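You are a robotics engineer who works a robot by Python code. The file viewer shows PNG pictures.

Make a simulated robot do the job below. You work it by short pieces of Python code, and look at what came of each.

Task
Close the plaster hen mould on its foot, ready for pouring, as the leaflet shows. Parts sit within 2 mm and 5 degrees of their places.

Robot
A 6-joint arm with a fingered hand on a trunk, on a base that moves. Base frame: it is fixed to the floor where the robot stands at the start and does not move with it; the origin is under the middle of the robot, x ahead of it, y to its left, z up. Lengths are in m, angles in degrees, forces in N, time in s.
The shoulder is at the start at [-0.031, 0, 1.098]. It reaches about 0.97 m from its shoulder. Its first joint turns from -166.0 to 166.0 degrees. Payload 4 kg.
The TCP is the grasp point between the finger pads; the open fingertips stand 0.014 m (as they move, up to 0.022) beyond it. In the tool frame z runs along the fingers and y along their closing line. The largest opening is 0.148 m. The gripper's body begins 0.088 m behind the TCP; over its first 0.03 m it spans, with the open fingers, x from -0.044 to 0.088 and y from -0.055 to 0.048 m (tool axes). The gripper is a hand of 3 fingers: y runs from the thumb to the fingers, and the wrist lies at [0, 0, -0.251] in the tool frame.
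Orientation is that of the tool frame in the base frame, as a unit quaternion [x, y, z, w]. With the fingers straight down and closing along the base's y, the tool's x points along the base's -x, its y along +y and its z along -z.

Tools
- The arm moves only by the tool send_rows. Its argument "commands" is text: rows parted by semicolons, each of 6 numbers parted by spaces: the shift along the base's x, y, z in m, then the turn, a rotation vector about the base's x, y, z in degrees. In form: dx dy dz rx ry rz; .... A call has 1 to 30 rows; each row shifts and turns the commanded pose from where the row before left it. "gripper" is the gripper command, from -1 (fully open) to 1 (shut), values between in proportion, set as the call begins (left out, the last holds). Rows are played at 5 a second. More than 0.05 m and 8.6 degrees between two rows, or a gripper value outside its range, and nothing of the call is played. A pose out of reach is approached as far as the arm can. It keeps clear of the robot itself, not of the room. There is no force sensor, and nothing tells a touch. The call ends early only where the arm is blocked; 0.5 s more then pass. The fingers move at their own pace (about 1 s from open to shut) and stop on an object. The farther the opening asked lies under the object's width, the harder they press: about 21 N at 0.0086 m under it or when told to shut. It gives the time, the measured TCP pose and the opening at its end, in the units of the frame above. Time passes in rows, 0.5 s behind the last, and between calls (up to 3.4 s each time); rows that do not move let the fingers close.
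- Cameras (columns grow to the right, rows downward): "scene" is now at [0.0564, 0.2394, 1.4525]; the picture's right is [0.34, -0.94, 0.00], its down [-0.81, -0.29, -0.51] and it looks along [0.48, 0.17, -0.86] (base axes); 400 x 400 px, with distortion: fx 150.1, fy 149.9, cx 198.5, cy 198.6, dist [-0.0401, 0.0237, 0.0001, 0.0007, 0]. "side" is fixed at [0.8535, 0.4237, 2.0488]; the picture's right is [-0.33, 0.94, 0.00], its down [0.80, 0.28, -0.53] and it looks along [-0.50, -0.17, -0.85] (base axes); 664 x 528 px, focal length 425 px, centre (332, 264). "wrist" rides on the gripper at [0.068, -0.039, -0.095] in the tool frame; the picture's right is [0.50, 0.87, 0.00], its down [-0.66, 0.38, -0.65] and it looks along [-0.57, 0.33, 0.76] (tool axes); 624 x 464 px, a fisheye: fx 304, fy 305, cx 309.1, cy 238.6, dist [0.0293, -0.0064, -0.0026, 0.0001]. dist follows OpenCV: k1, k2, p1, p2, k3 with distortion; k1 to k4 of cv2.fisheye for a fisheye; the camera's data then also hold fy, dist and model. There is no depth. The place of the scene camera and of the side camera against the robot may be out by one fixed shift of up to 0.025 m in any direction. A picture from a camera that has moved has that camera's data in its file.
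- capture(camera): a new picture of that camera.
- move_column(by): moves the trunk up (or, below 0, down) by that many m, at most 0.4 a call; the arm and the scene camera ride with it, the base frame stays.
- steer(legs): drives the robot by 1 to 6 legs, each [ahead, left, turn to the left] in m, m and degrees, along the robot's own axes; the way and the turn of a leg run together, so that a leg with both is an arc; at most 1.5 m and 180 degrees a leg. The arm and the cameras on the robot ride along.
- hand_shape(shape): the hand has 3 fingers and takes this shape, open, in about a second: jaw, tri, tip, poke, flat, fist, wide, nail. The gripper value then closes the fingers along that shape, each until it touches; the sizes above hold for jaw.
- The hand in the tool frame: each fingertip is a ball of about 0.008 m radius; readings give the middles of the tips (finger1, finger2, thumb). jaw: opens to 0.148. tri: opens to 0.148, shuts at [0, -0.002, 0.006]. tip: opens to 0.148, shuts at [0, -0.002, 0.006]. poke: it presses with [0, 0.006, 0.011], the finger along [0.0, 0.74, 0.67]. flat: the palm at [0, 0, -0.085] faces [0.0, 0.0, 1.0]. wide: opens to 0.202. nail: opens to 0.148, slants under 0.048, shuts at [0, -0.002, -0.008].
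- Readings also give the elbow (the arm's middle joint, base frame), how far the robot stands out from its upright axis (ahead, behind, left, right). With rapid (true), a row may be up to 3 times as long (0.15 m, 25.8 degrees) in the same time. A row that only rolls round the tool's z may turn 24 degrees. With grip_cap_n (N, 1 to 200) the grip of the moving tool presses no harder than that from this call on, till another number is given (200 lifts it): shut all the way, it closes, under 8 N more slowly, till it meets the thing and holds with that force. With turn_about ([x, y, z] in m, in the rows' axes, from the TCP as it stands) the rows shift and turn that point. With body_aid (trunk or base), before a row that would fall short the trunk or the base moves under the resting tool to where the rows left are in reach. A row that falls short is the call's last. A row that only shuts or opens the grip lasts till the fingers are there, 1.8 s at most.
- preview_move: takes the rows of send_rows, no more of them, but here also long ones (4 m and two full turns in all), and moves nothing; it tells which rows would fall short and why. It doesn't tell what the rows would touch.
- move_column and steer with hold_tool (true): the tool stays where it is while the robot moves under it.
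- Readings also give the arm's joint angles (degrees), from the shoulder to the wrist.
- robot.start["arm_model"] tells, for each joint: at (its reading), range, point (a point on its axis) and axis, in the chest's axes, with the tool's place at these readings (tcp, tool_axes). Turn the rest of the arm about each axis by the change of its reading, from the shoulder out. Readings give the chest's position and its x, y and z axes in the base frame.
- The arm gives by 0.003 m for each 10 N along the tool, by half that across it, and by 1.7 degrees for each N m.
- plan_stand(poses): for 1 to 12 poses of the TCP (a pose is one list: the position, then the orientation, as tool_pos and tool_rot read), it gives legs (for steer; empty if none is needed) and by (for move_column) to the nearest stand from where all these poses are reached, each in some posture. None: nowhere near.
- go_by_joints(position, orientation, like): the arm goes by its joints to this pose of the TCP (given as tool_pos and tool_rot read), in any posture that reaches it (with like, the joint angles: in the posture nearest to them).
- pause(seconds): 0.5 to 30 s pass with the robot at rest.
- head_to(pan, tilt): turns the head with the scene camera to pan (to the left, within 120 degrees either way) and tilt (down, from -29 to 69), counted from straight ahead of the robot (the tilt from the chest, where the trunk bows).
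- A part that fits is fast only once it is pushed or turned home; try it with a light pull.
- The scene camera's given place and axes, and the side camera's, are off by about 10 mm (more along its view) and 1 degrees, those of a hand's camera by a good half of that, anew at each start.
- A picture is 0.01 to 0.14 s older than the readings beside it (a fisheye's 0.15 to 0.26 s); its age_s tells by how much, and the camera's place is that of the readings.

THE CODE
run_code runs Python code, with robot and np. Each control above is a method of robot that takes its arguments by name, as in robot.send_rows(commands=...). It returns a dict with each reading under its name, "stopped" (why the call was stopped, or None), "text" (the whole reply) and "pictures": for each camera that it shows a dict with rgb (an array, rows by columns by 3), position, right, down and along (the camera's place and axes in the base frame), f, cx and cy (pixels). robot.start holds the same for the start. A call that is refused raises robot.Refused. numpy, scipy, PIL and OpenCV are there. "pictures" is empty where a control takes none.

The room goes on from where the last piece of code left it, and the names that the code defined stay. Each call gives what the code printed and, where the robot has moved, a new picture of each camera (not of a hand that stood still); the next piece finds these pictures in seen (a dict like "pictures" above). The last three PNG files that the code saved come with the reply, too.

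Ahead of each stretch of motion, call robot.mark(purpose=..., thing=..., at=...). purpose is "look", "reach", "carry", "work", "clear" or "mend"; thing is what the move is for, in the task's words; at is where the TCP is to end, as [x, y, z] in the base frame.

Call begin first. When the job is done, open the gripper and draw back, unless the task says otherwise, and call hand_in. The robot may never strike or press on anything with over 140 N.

Request:
begin()

```text
The code runs in /workdir/runs/start0.
time_s: 0.0
tool_pos: [0.3847, -0.0111, 1.0663]
tool_rot: [0.0, 1.0, 0.0, 0.0]
finger_gap: 0.1477
shape: jaw
fingertips: [[0.0704, 0.0412, 0.0056], [-0.0701, 0.0401, 0.0071], [-0.0001, -0.0823, 0.0061]]
joint angles: [1.7, 0.6, 0.0, 111.4, 0.3, 59.2, -91.9]
elbow: [0.0653, -0.0027, 1.462]
trunk travel left (down, up): [-0.25, 0.067]
robot x, y, heading: [-0.0021, -0.0021, 0.0]
stands out: [0.467, 0.293, 0.362, 0.26]
chest position: [-0.0608, 0.0002, 1.1033]
chest axes: [[0.988, 0.0, -0.1541], [0.0, 1.0, 0.0], [0.1541, 0.0, 0.988]]
head pan, tilt: [19.6, 59.4]
at 0 s; pictures: scene, wrist, side
```

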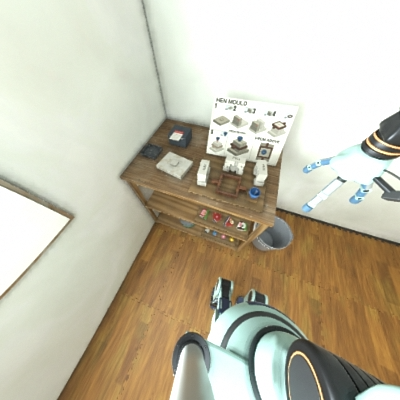

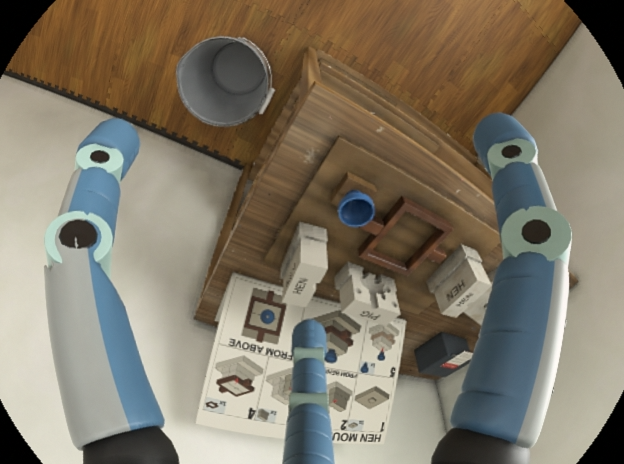

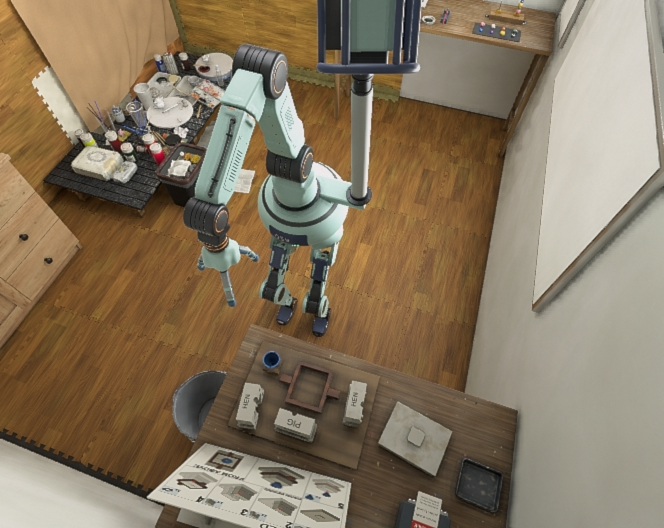

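```python
from PIL import Image
import cv2, os, json
S=robot.start
print(S.keys())
for k,v in S.items():
    if k not in('pictures','text'): print(k, v)
P=S['pictures']
for c,p in P.items():
    print(c,{k:v for k,v in p.items() if k!='rgb'})
def crop(p,box,s,name,rot=0):
    im=Image.fromarray(p['rgb']).crop(box)
    im=im.resize((int(im.width*s),int(im.height*s)),Image.LANCZOS)
    if rot: im=im.rotate(rot,expand=True)
    im.save(name)
crop(P['wrist'],(180,150,500,464),3.5,'a.png',180)
crop(P['scene'],(110,85,310,235),5.5,'b.png')
crop(P['side'],(140,320,530,528),3,'c.png',180)
```

```text
dict_keys(['stopped', 'text', 'time_s', 'tool_pos', 'tool_rot', 'finger_gap', 'shape', 'fingertips', 'joint angles', 'elbow', 'trunk travel left (down, up)', 'robot x, y, heading', 'stands out', 'chest position', 'chest axes', 'head pan, tilt', 'pictures', 'arm_model'])
stopped None
time_s 0.0
tool_pos [0.3847, -0.0111, 1.0663]
tool_rot [0.0, 1.0, 0.0, 0.0]
finger_gap 0.1477
shape jaw
fingertips [[0.0704, 0.0412, 0.0056], [-0.0701, 0.0401, 0.0071], [-0.0001, -0.0823, 0.0061]]
joint angles [1.7, 0.6, 0.0, 111.4, 0.3, 59.2, -91.9]
elbow [0.0653, -0.0027, 1.462]
trunk travel left (down, up) [-0.25, 0.067]
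robot x, y, heading [-0.0021, -0.0021, 0.0]
stands out [0.467, 0.293, 0.362, 0.26]
chest position [-0.0608, 0.0002, 1.1033]
chest axes [[0.988, 0.0, -0.1541], [0.0, 1.0, 0.0], [0.1541, 0.0, 0.988]]
head pan, tilt [19.6, 59.4]
arm_model {'at': [1.73, 0.59, 0.0, 111.37, 0.31, 59.17, -91.87], 'range': [[-164.0, 164.0], [-84.0, 118.0], [0.0, 0.0], [2.0, 147.0], [-164.0, 164.0], [-115.0, 115.0], [-172.0, 172.0]], 'point': [[0.03, 0.0, -0.1675], [0.03, 0.0, 0.0], [0.0312, 0.0, 0.1123], [0.0718, -0.0013, 0.374], [0.1886, -0.0048, 0.3679], [0.4064, -0.0114, 0.28], [0.4172, -0.0114, 0.2109]], 'axis': [[0.0, 0.0, -1.0], [0.0302, 0.9995, 0.0], [0.0, 0.0, 0.0], [0.0302, 0.9995, 0.0], [0.927, -0.028, -0.3739], [0.0322, 0.9995, 0.005], [0.1543, -0.0001, -0.988]], 'slides': [False, False, False, False, False, False, False], 'tcp': [0.4451, -0.0114, 0.0323], 'tool_axes': [[-0.988, 0.0, -0.1543], [0.0, 1.0, -0.0001], [0.1543, -0.0001, -0.988]]}
scene {'position': array([0.0564, 0.2394, 1.4525]), 'right': array([ 0.3358, -0.9419,  0.    ]), 'down': array([-0.8108, -0.2891, -0.5089]), 'along': array([ 0.4794,  0.1709, -0.8608]), 'f': 150.1, 'cx': 198.5, 'cy': 198.6, 'fy': 149.9, 'dist': array([-0.0401,  0.0237,  0.0001,  0.0007,  0.    ]), 'model': 'radial', 'age_s': 0.027}
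wrist {'position': array([ 0.3172, -0.0518,  1.1602]), 'right': array([-0.5003,  0.8658, -0.0012]), 'down': array([0.6547, 0.3792, 0.6539]), 'along': array([ 0.5667,  0.3264, -0.7566]), 'f': 304.0, 'cx': 309.1, 'cy': 238.6, 'fy': 305.0, 'dist': array([ 0.0293, -0.0064, -0.0026,  0.0001]), 'model': 'fisheye', 'age_s': 0.229}
side {'position': array([0.8535, 0.4237, 2.0488]), 'right': array([-0.327,  0.945,  0.   ]), 'down': array([ 0.8027,  0.2777, -0.5278]), 'along': array([-0.4987, -0.1726, -0.8494]), 'f': 424.6, 'cx': 332.0, 'cy': 264.0, 'age_s': 0.063}
at 0 s; pictures: a.png, b.png, c.png
```

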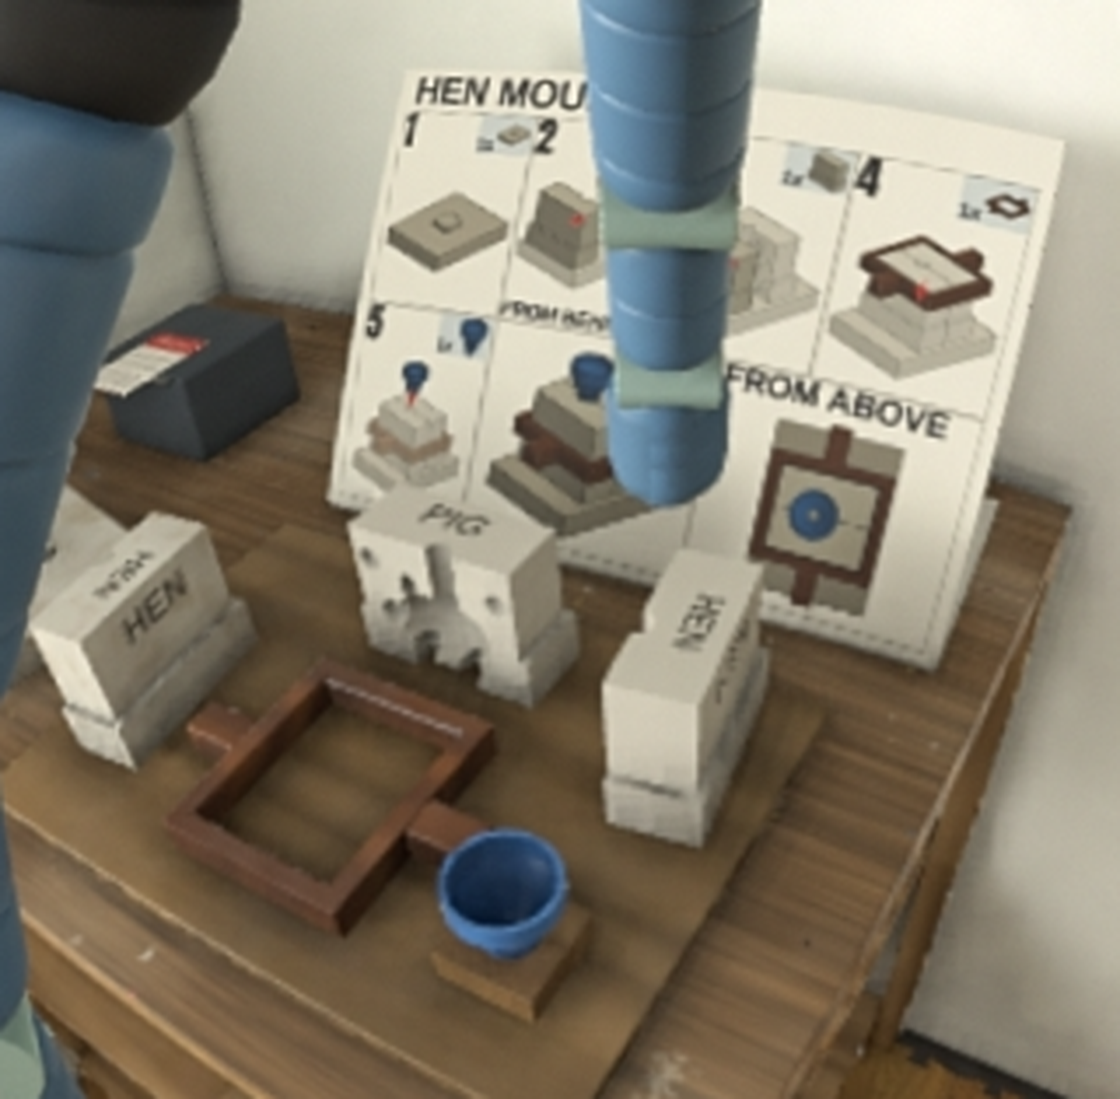

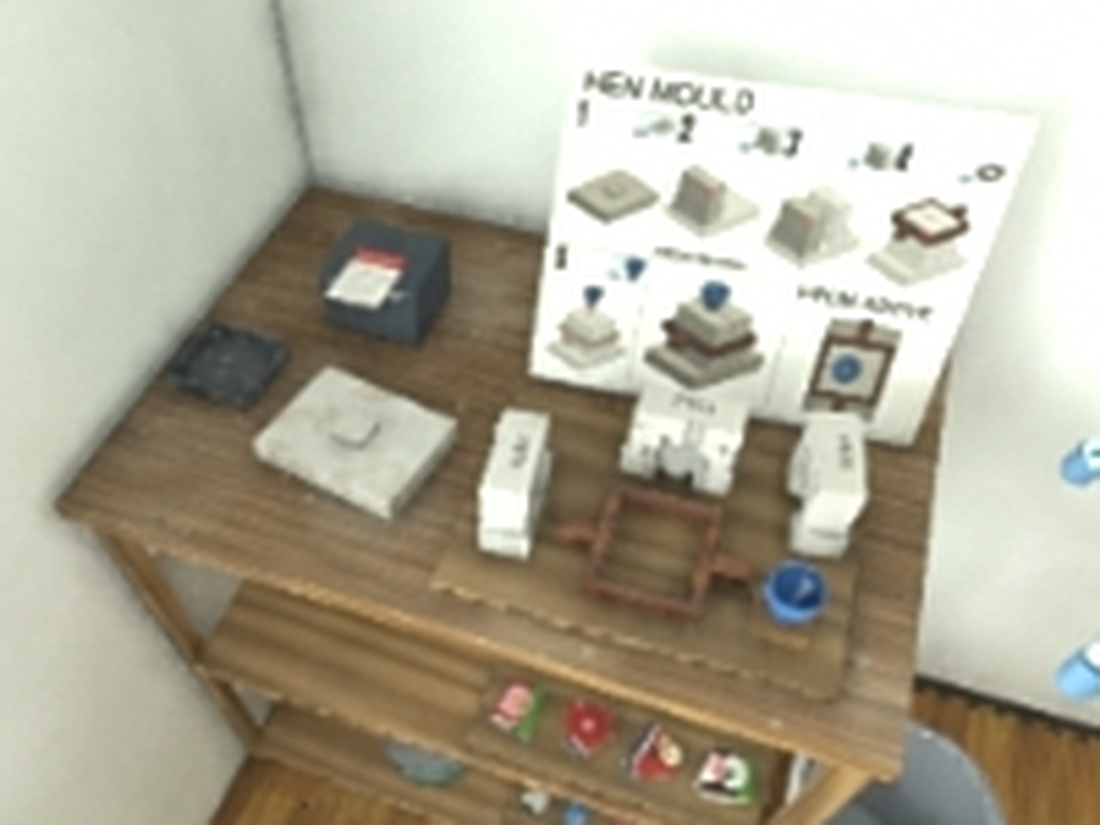

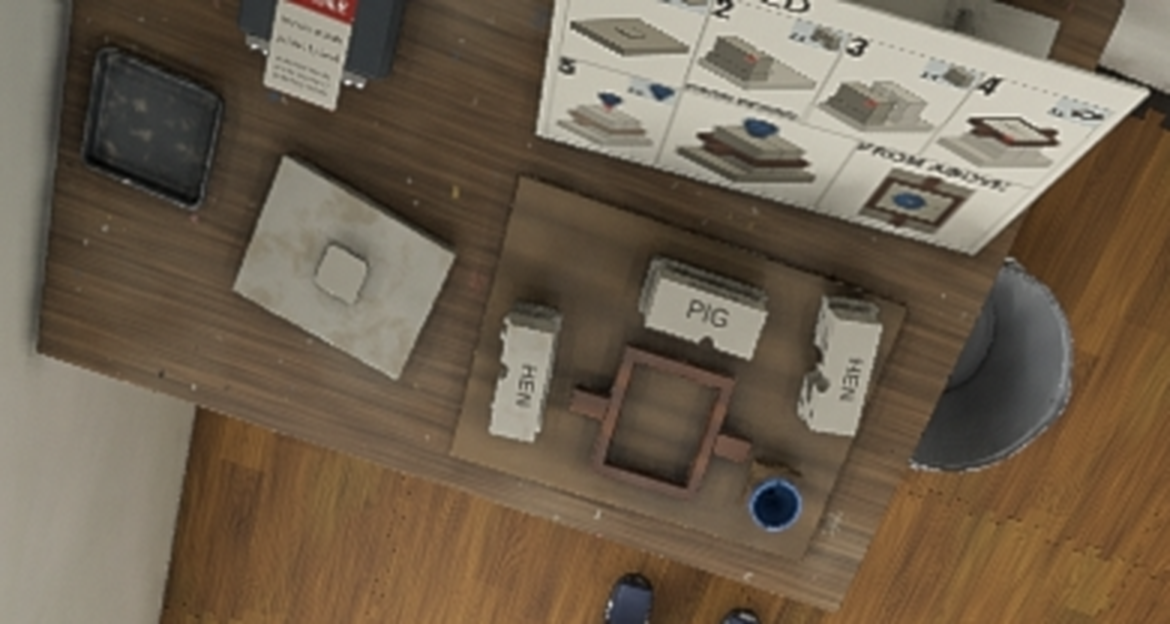

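```python
from scipy.spatial.transform import Rotation as Rot
from scipy.optimize import least_squares
import pickle
def Rc(p): return np.array([p['right'],p['down'],p['along']])
def proj(p,X):
    X=np.atleast_2d(X).astype(float); c=(X-p['position'])@Rc(p).T
    f=p['f']; fy=p.get('fy',f); m=p.get('model')
    if m=='fisheye':
        r=np.hypot(c[:,0],c[:,1]); th=np.arctan2(r,c[:,2]); k=p['dist']
        td=th*(1+k[0]*th**2+k[1]*th**4+k[2]*th**6+k[3]*th**8)
        x=c[:,0]/r*td; y=c[:,1]/r*td
    else:
        x=c[:,0]/c[:,2]; y=c[:,1]/c[:,2]
        if m=='radial':
            k1,k2,p1,p2,k3=p['dist']; r2=x*x+y*y; d=1+k1*r2+k2*r2**2+k3*r2**3
            x,y=x*d+2*p1*x*y+p2*(r2+2*x*x), y*d+p1*(r2+2*y*y)+2*p2*x*y
    return np.c_[f*x+p['cx'],fy*y+p['cy']]
def ray(p,uv):
    uv=np.atleast_2d(uv).astype(float); f=p['f']; fy=p.get('fy',f); m=p.get('model')
    x=(uv[:,0]-p['cx'])/f; y=(uv[:,1]-p['cy'])/fy
    if m=='fisheye':
        td=np.hypot(x,y); th=td.copy(); k=p['dist']
        for i in range(20): th=td/(1+k[0]*th**2+k[1]*th**4+k[2]*th**6+k[3]*th**8)
        d=np.c_[x/td*np.sin(th),y/td*np.sin(th),np.cos(th)]
    else:
        if m=='radial':
            K=np.array([[f,0,p['cx']],[0,fy,p['cy']],[0,0,1.]])
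            u=cv2.undistortPoints(uv.reshape(-1,1,2),K,np.array(p['dist'])).reshape(-1,2); x,y=u[:,0],u[:,1]
        d=np.c_[x,y,np.ones_like(x)]; d/=np.linalg.norm(d,axis=1)[:,None]
    return d@Rc(p)
def onz(p,uv,z):
    d=ray(p,uv); t=(z-p['position'][2])/d[:,2]; return p['position']+d*t[:,None]
def tri(obs):
    A=np.zeros((3,3));b=np.zeros(3)
    for p,uv in obs:
        d=ray(p,uv)[0]; M=np.eye(3)-np.outer(d,d); A+=M; b+=M@p['position']
    X=np.linalg.solve(A,b)
    return X,[np.round(proj(p,X)[0]-np.array(uv),1) for p,uv in obs]
np.set_printoptions(precision=4,suppress=True,linewidth=160)
from PIL import ImageDraw
def zoom(p,box,s,name,grid=10,pts=None,lines=None,gain=None):
    a=p['rgb']
    im=Image.fromarray(a).crop(box)
    if gain is not None:
        b=np.array(im).astype(float); b=np.clip((b-gain[0])*255/(gain[1]-gain[0]),0,255); im=Image.fromarray(b.astype(np.uint8))
    im=im.resize((int(im.width*s),int(im.height*s)),Image.BICUBIC)
    d=ImageDraw.Draw(im)
    T=lambda u,v:((u-box[0]+.5)*s,(v-box[1]+.5)*s)
    if grid:
        for u in range(-(-box[0]//grid)*grid,box[2],grid):
            x=T(u,0)[0]; d.line([(x,0),(x,8)],fill=(255,255,0)); d.text((x+2,8),str(u),fill=(255,0,0))
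        for v in range(-(-box[1]//grid)*grid,box[3],grid):
            y=T(0,v)[1]; d.line([(0,y),(8,y)],fill=(255,255,0)); d.text((10,y-5),str(v),fill=(255,0,0))
    if pts is not None:
        for u,v in pts:
            x,y=T(u,v); d.ellipse([x-2,y-2,x+2,y+2],fill=(255,0,0))
    if lines is not None:
        for L in lines:
            d.line([T(*q) for q in L],fill=(0,255,0),width=1)
    im.save(name)
zoom(P['side'],(220,335,380,455),7,'a.png')
zoom(P['side'],(360,390,520,520),7,'b.png')
zoom(P['wrist'],(270,160,500,330),5,'c.png')
```

```text
at 0 s; pictures: a.png, b.png, c.png
```

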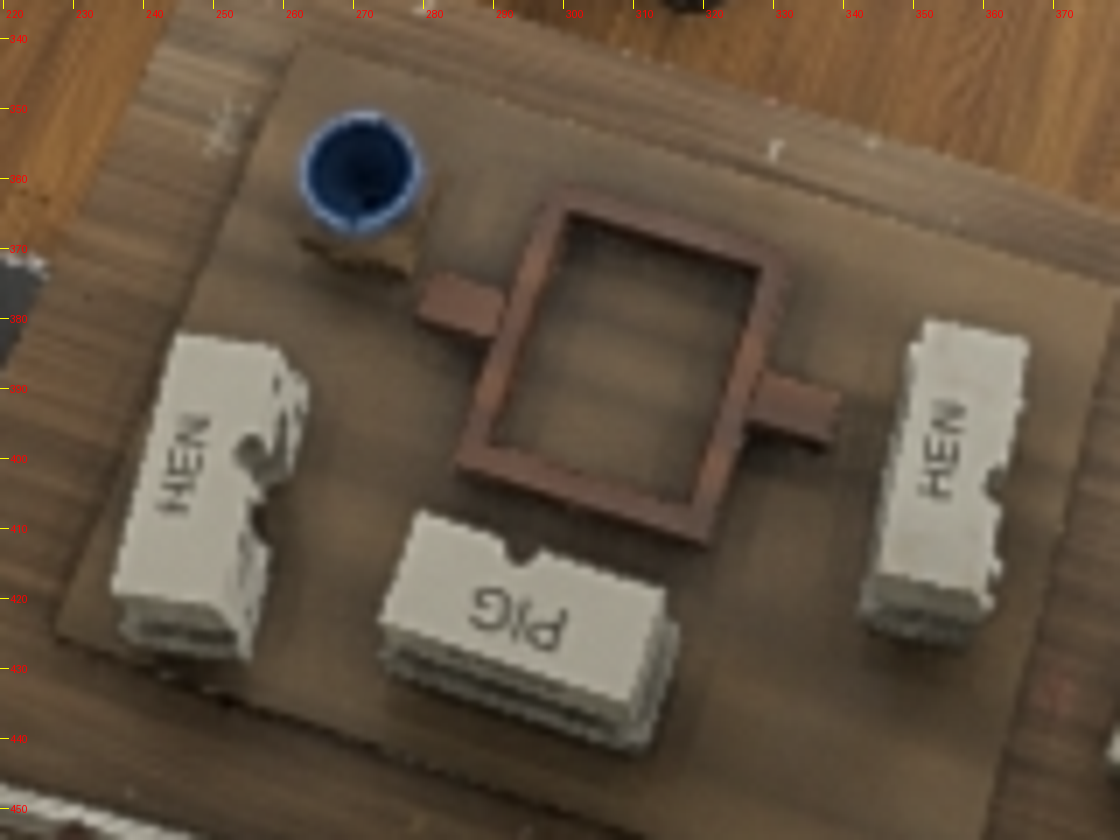

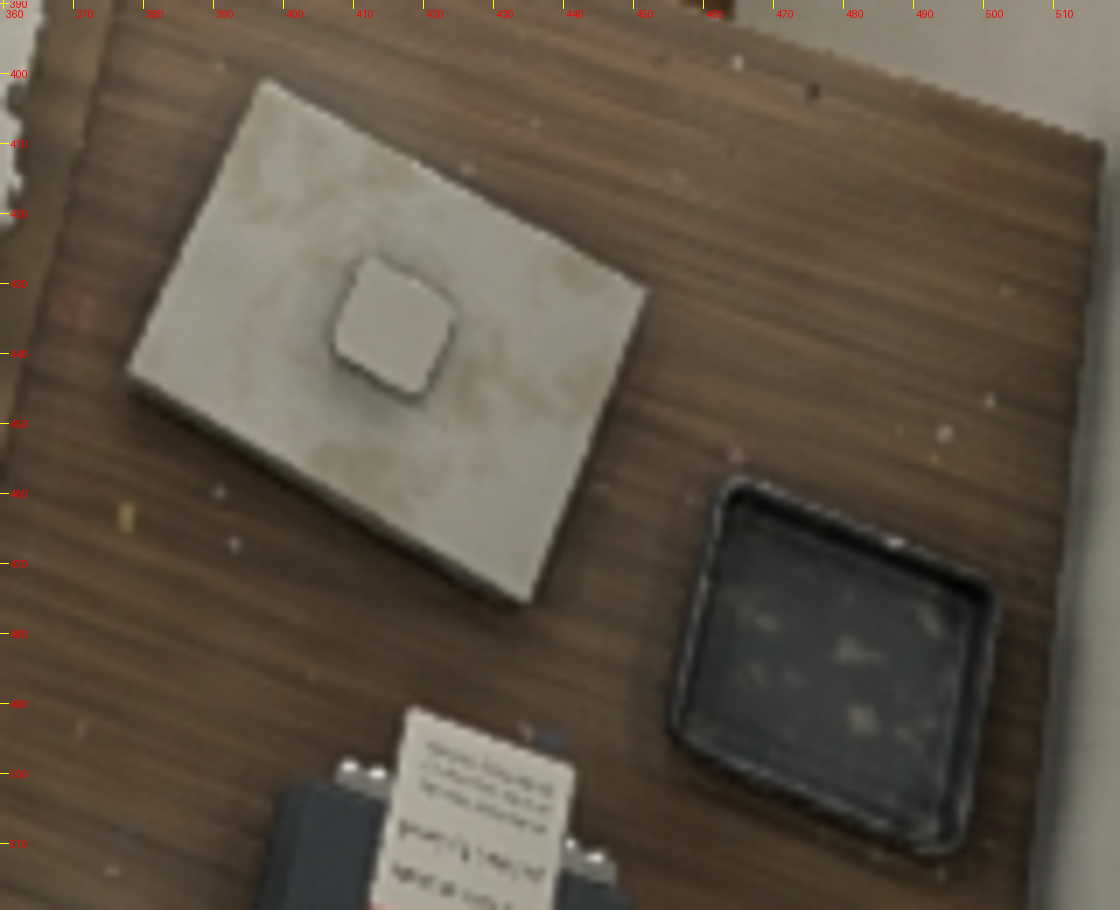

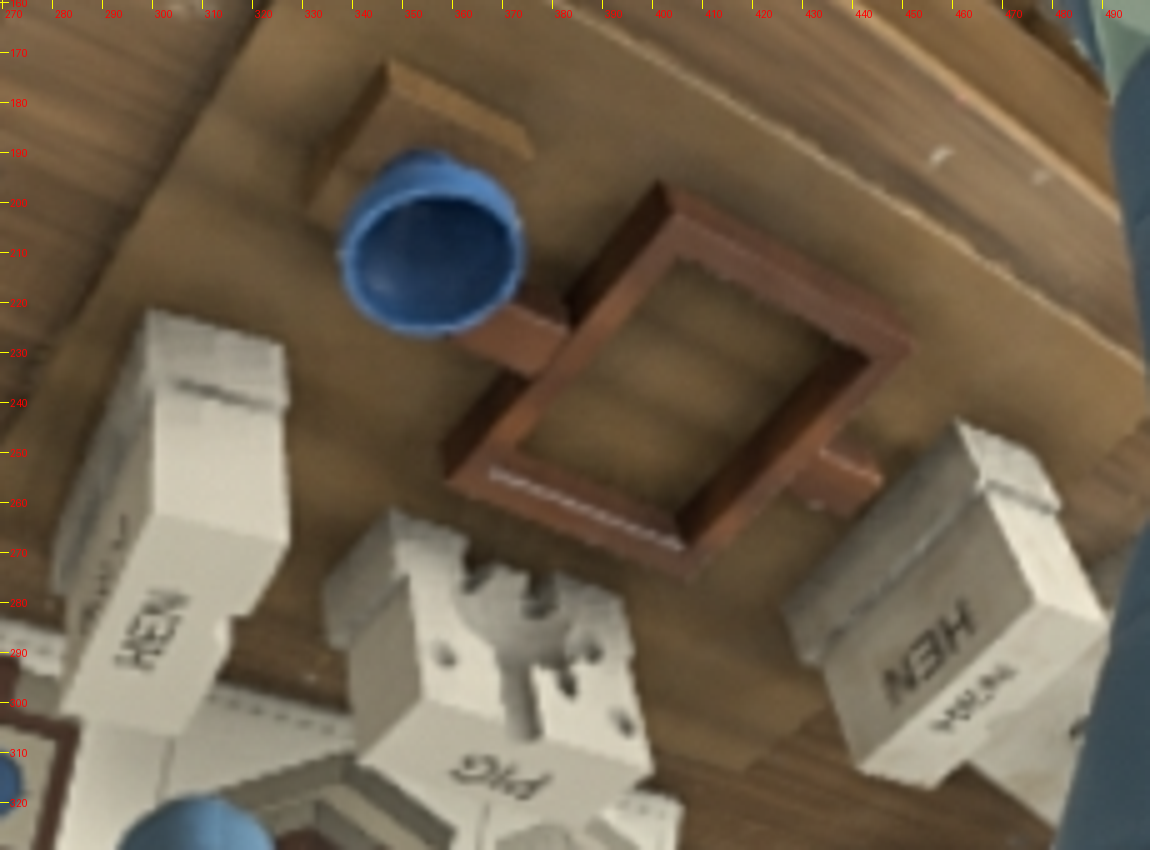

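```python
sd,wr,sc=P['side'],P['wrist'],P['scene']
def Z(box,s): return lambda x,y:(box[0]+x/s-.5,box[1]+y/s-.5)
a=Z((220,335),7); b=Z((360,390),7); c=Z((270,160),5); e=Z((110,85),5.5)
pts={'B near out':[(sd,a(178,336)),(wr,c(155,513))],
'B near in':[(sd,a(278,347)),(wr,c(288,545))],
'B far out':[(sd,a(115,592)),(wr,c(62,712))],
'B far in':[(sd,a(215,603)),(wr,c(175,735))],
'A near out':[(sd,a(925,322)),(wr,c(1038,603))],
'A near in':[(sd,a(1028,340)),(wr,c(1103,615))],
'A far out':[(sd,a(878,572)),(wr,c(860,770))],
'A far in':[(sd,a(985,595)),(wr,c(932,787))],
'funnel':[(sd,a(361,172)),(wr,c(432,258))],
'collar nr':[(sd,a(556,188)),(wr,c(680,222))],
'collar nl':[(sd,a(790,250)),(wr,c(912,347))],
'collar fr':[(sd,a(458,460)),(wr,c(447,483))],
'collar fl':[(sd,a(708,535)),(wr,c(692,578))],
'speck':[(sd,a(775,150)),(wr,c(940,155))],
'pig nr':[(sd,a(420,512)),(wr,c(420,700))],
'pig nl':[(sd,a(663,590)),(wr,c(652,777))],
}
for k,o in pts.items():
    X,r=tri(o); print(k,X,r, 'scene',proj(sc,X))
for k,o in {'foot1':[(sd,b(265,80)),(sc,e(390,492))],'foot2':[(sd,b(648,290)),(sc,e(255,440))],'foot3':[(sd,b(528,602)),(sc,e(330,368))],'foot4':[(sd,b(128,370)),(sc,e(457,422))]}.items():
    print(k,tri(o))
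zoom(sc,(140,135,280,215),8,'a.png')
zoom(sc,(200,90,305,170),10,'b.png',grid=0,gain=(80,255))
zoom(sd,(140,435,360,528),5,'c.png',grid=0); Image.open('c.png').rotate(180).save('c.png')
```

```text
B near out [0.5991 0.0852 0.8522] [array([ 3.4, -0.7]), array([-6.7,  0.9])] scene [[263.5759 180.7634]]
B near in [0.5898 0.1249 0.8537] [array([ 3.3, -1. ]), array([-6.4,  0.9])] scene [[255.5177 179.8281]]
B far out [0.698  0.1046 0.8515] [array([ 3.5, -0.5]), array([-5.5,  0.7])] scene [[262.1455 166.0618]]
B far in [0.6886 0.1428 0.8526] [array([ 3.4, -0.8]), array([-5.4,  0.7])] scene [[254.861 165.327]]
A near out [0.4912 0.3654 0.8542] [array([ 2.7, -2.5]), array([-5.9,  1.2])] scene [[204.     181.5989]]
A near in [0.4843 0.4058 0.8489] [array([ 2.2, -2.2]), array([-4.8,  1. ])] scene [[195.9029 181.1154]]
A far out [0.5901 0.3792 0.8534] [array([ 3.3, -2.5]), array([-5.8,  1. ])] scene [[207.465  166.9426]]
A far in [0.585  0.4202 0.8528] [array([ 3. , -2.4]), array([-5.2,  0.9])] scene [[199.8561 165.7714]]
funnel [0.5019 0.1184 0.8213] [array([ 2.9, -1.2]), array([-6.7,  1.2])] scene [[252.0211 197.5962]]
collar nr [0.4696 0.193  0.7888] [array([ 2.9, -1.8]), array([-6.7,  1.5])] scene [[234.4089 201.7747]]
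collar nl [0.4628 0.2973 0.7903] [array([ 2.4, -2. ]), array([-5.4,  1.2])] scene [[214.3764 196.8007]]
collar fr [0.5938 0.1969 0.7871] [array([ 2.8, -1.2]), array([-5. ,  0.8])] scene [[238.6077 183.1936]]
collar fl [0.5869 0.3059 0.7896] [array([ 3. , -1.8]), array([-5.2,  0.9])] scene [[219.2093 178.5563]]
speck [0.4118 0.2728 0.7607] [array([ 2.4, -2.2]), array([-5.8,  1.5])] scene [[215.5928 209.1364]]
pig nr [0.6306 0.2032 0.8537] [array([ 3.1, -1.2]), array([-5.4,  0.8])] scene [[241.7418 169.9906]]
pig nl [0.626  0.3032 0.856 ] [array([ 3.2, -1.8]), array([-5.3,  0.8])] scene [[223.1365 165.4785]]
foot1 (array([0.5086, 0.4996, 0.8393]), [array([0.7, 0. ]), array([0.4, 0. ])])
foot2 (array([0.534 , 0.6613, 0.8281]), [array([ 0.9, -0.1]), array([0.4, 0. ])])
foot3 (array([0.6575, 0.6383, 0.8255]), [array([0.1, 0. ]), array([0.1, 0. ])])
foot4 (array([0.6283, 0.4776, 0.8254]), [array([0.5, 0.1]), array([0.3, 0. ])])
at 0 s; pictures: a.png, b.png, c.png
```

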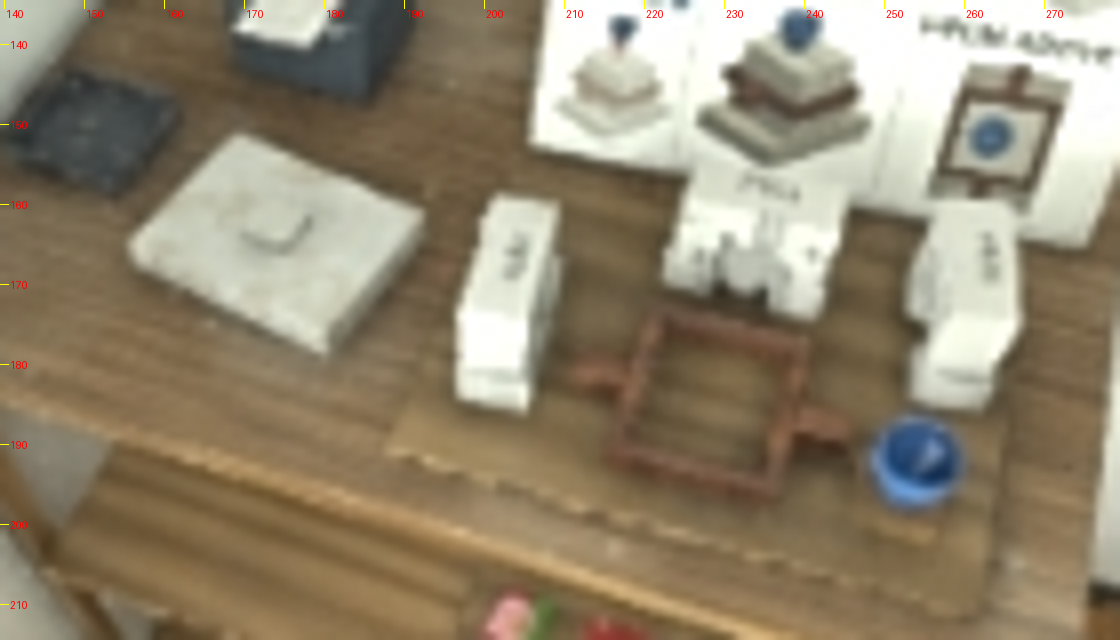

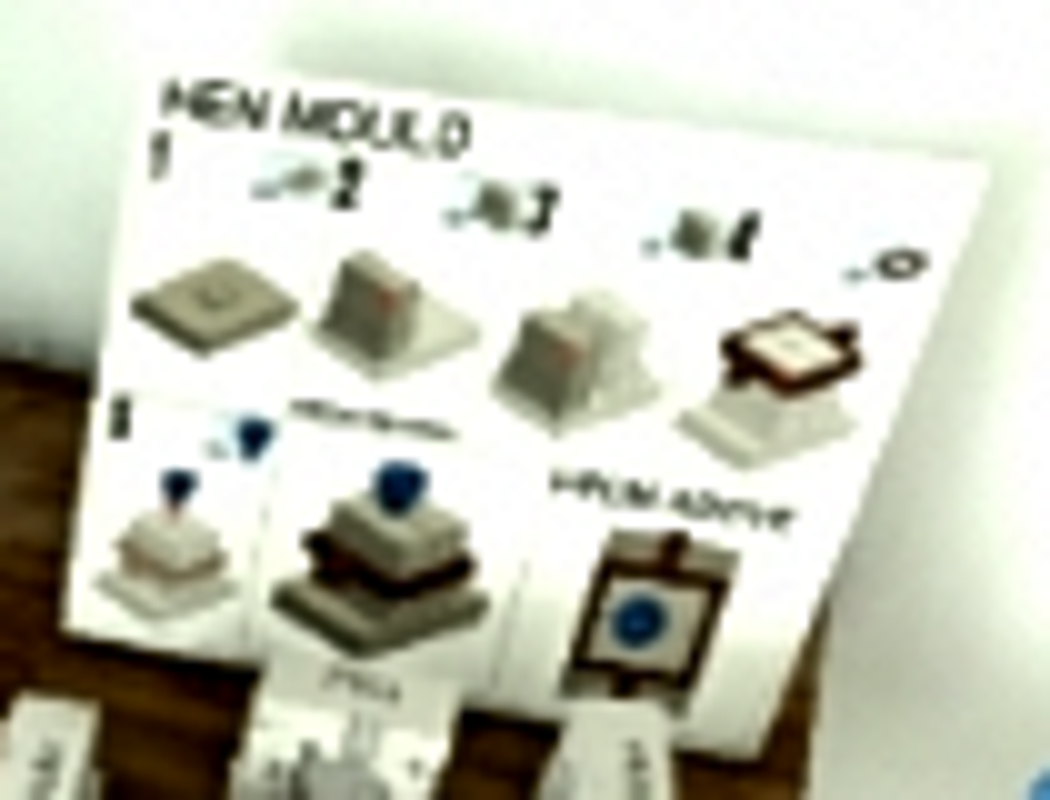

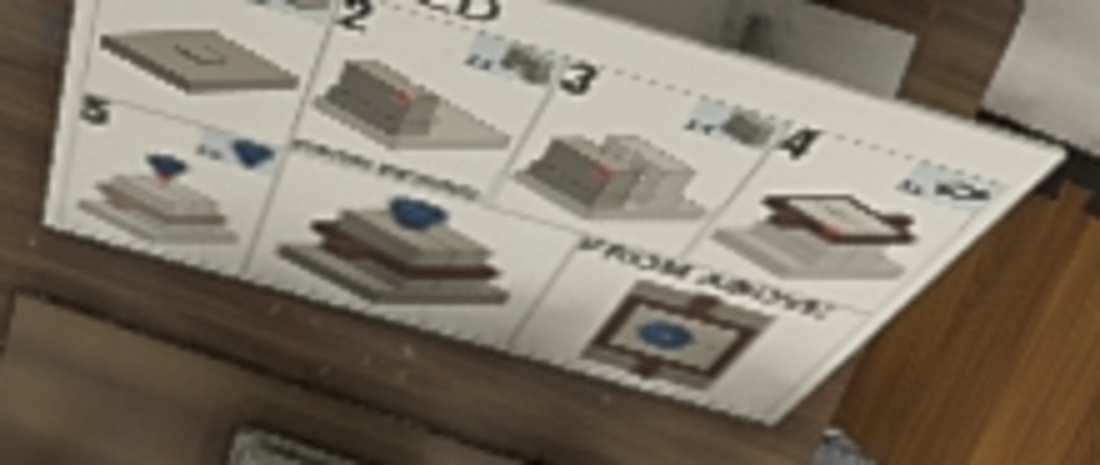

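```python
R0=Rot.from_quat([0,1,0,0])
def ori(psi): return (Rot.from_euler('z',psi,degrees=True)*R0)
def pose(p,psi): return list(map(float,p))+list(map(float,ori(psi).as_quat()))
poses=[pose([0.645,0.115,0.84],13),pose([0.645,0.115,0.98],13),pose([0.54,0.39,0.84],8),pose([0.60,0.70,0.81],-189),pose([0.59,0.62,0.98],-189),pose([0.58,0.55,0.86],-9),pose([0.50,0.118,0.81],0),pose([0.53,0.25,0.78],-90),pose([0.58,0.57,1.0],-99)]
r=robot.plan_stand(poses=poses); print(r['text'])
print('table corners (side)',onz(sd,[(253,324),(517,409)],0.78))
print('table corners (scene)',onz(sc,[(120,177),(273,226),(167,119)],0.78))
print('floor wall (side)',onz(sd,[(466,390),(505,160)],0.0))
print('feet',onz(sd,[(283,325),(319,336)],0.02))
print('board',tri([(sd,(535,310)),(sc,(75,217))]))
```

```text
legs: [[0.075, 0.375, 0.0]]
by: 0.0
table corners (side) [[ 0.408  -0.0009  0.78  ]
 [ 0.4012  0.8352  0.78  ]]
table corners (scene) [[ 0.4154  0.8473  0.78  ]
 [ 0.4072 -0.0099  0.78  ]
 [ 1.0219  0.8418  0.78  ]]
floor wall (side) [[ 0.1128  0.8474  0.    ]
 [-1.5038  0.8346  0.    ]]
feet [[ 0.0956 -0.1064  0.02  ]
 [ 0.0917  0.09    0.02  ]]
board (array([0.1165, 0.8242, 0.87  ]), [array([-0.6,  0.3]), array([-0.6, -0. ])])
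at 0 s; pictures: scene, wrist, side
```

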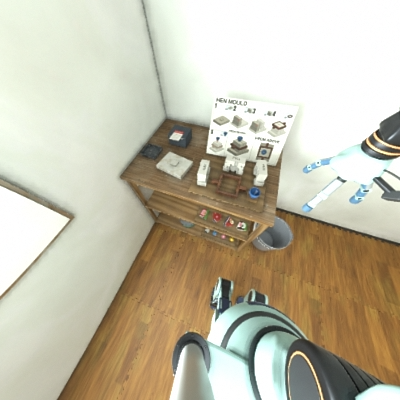

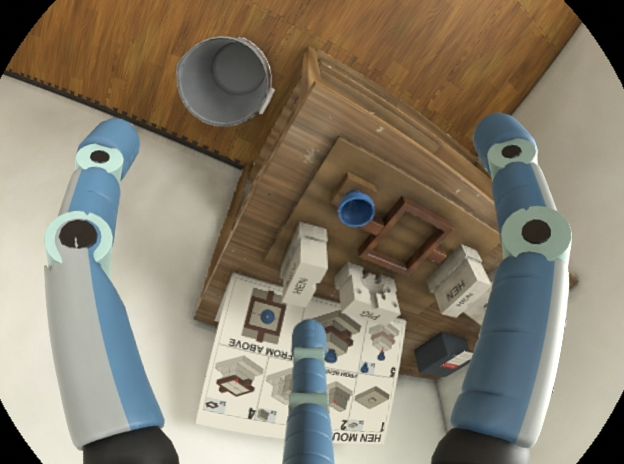

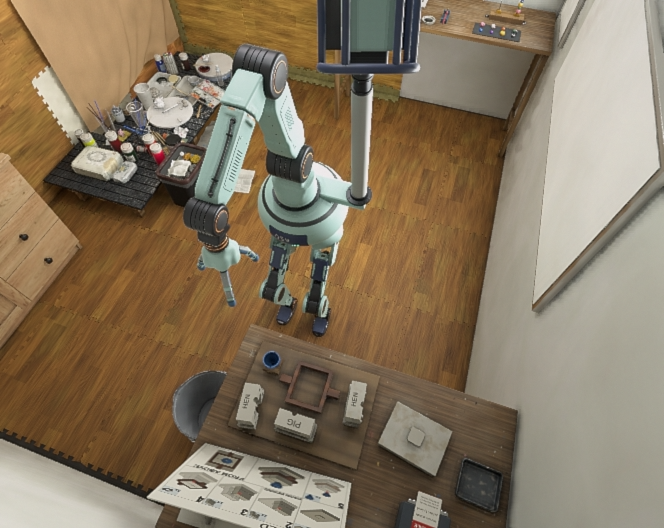

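```python
LOG=[]  # (tag, reading, pictures)
LOG.append(('start',{k:v for k,v in S.items() if k!='pictures'},P))
def keep(tag,r,cams=('wrist','side','scene')):
    pics={}
    for c_ in cams:
        q=robot.capture(camera=c_); pics[c_]=q['pictures'][c_]
    LOG.append((tag,{k:v for k,v in r.items() if k!='pictures'},pics)); return pics
robot.mark(purpose='reach',thing='hen mould half',at=[0.495,0.32,1.066])
r=robot.steer(legs=[[0.11,0.33,0]])
print(r['text'])
p1=keep('stand',r)
q=robot.capture(camera='wrist'); print(q['text'])
zoom(p1['wrist'],(60,200,320,464),4,'a.png',grid=0); Image.open('a.png').rotate(180).save('a.png')
```

```text
time_s: 3.3
tool_pos: [0.4936, 0.3168, 1.0655]
tool_rot: [0.002, 1.0, -0.001, 0.0]
finger_gap: 0.1477
shape: jaw
fingertips: [[0.0704, 0.0412, 0.0056], [-0.0701, 0.0401, 0.0071], [-0.0001, -0.0823, 0.0061]]
joint angles: [1.7, 0.6, 0.0, 111.4, 0.3, 59.2, -91.8]
elbow: [0.1781, 0.3277, 1.4608]
trunk travel left (down, up): [-0.25, 0.067]
robot x, y, heading: [0.1085, 0.3271, -0.4]
stands out: [0.467, 0.293, 0.363, 0.26]
chest position: [0.0497, 0.3299, 1.1026]
chest axes: [[0.988, -0.0045, -0.1543], [0.0045, 1.0, -0.0008], [0.1543, 0.0001, 0.988]]
head pan, tilt: [19.6, 59.4]
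taken
at 3 s; pictures: scene, wrist, side, a.png
```

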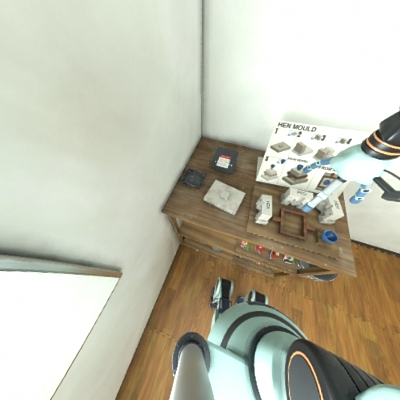

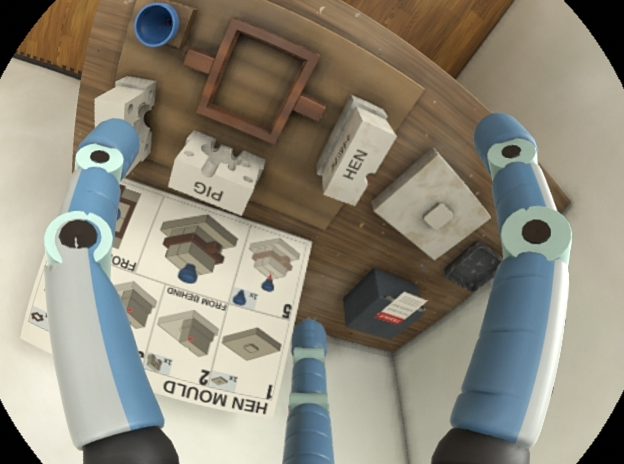

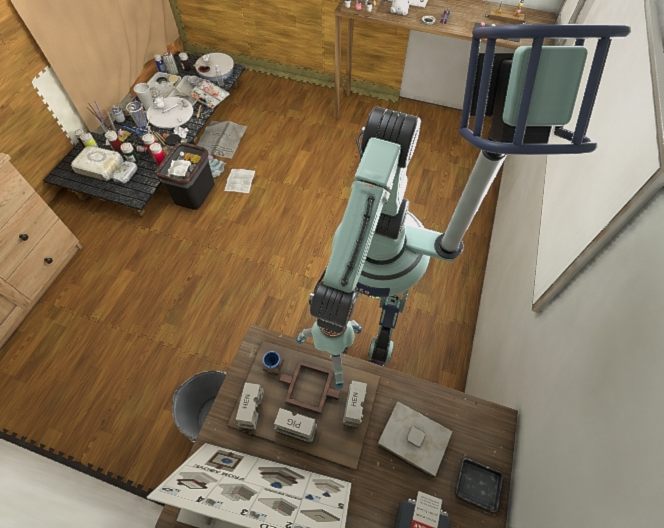

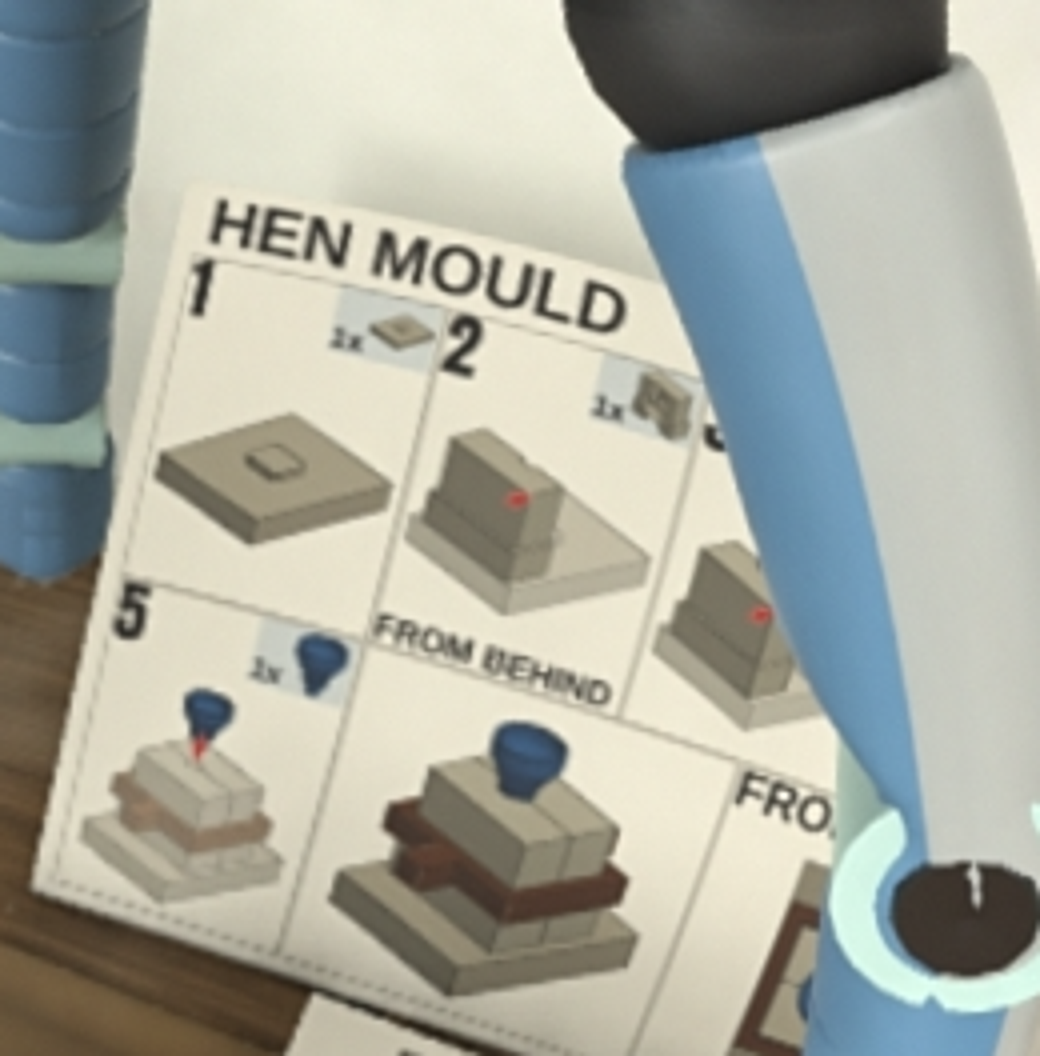

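```python
w1=p1['wrist']
zoom(w1,(305,85,505,270),5.5,'a.png')
zoom(w1,(85,0,335,220),4.6,'b.png')
zoom(w1,(110,275,290,400),7,'c.png',grid=0,gain=(60,230)); Image.open('c.png').rotate(180).save('c.png')
```

```text
at 3 s; pictures: a.png, b.png, c.png
```

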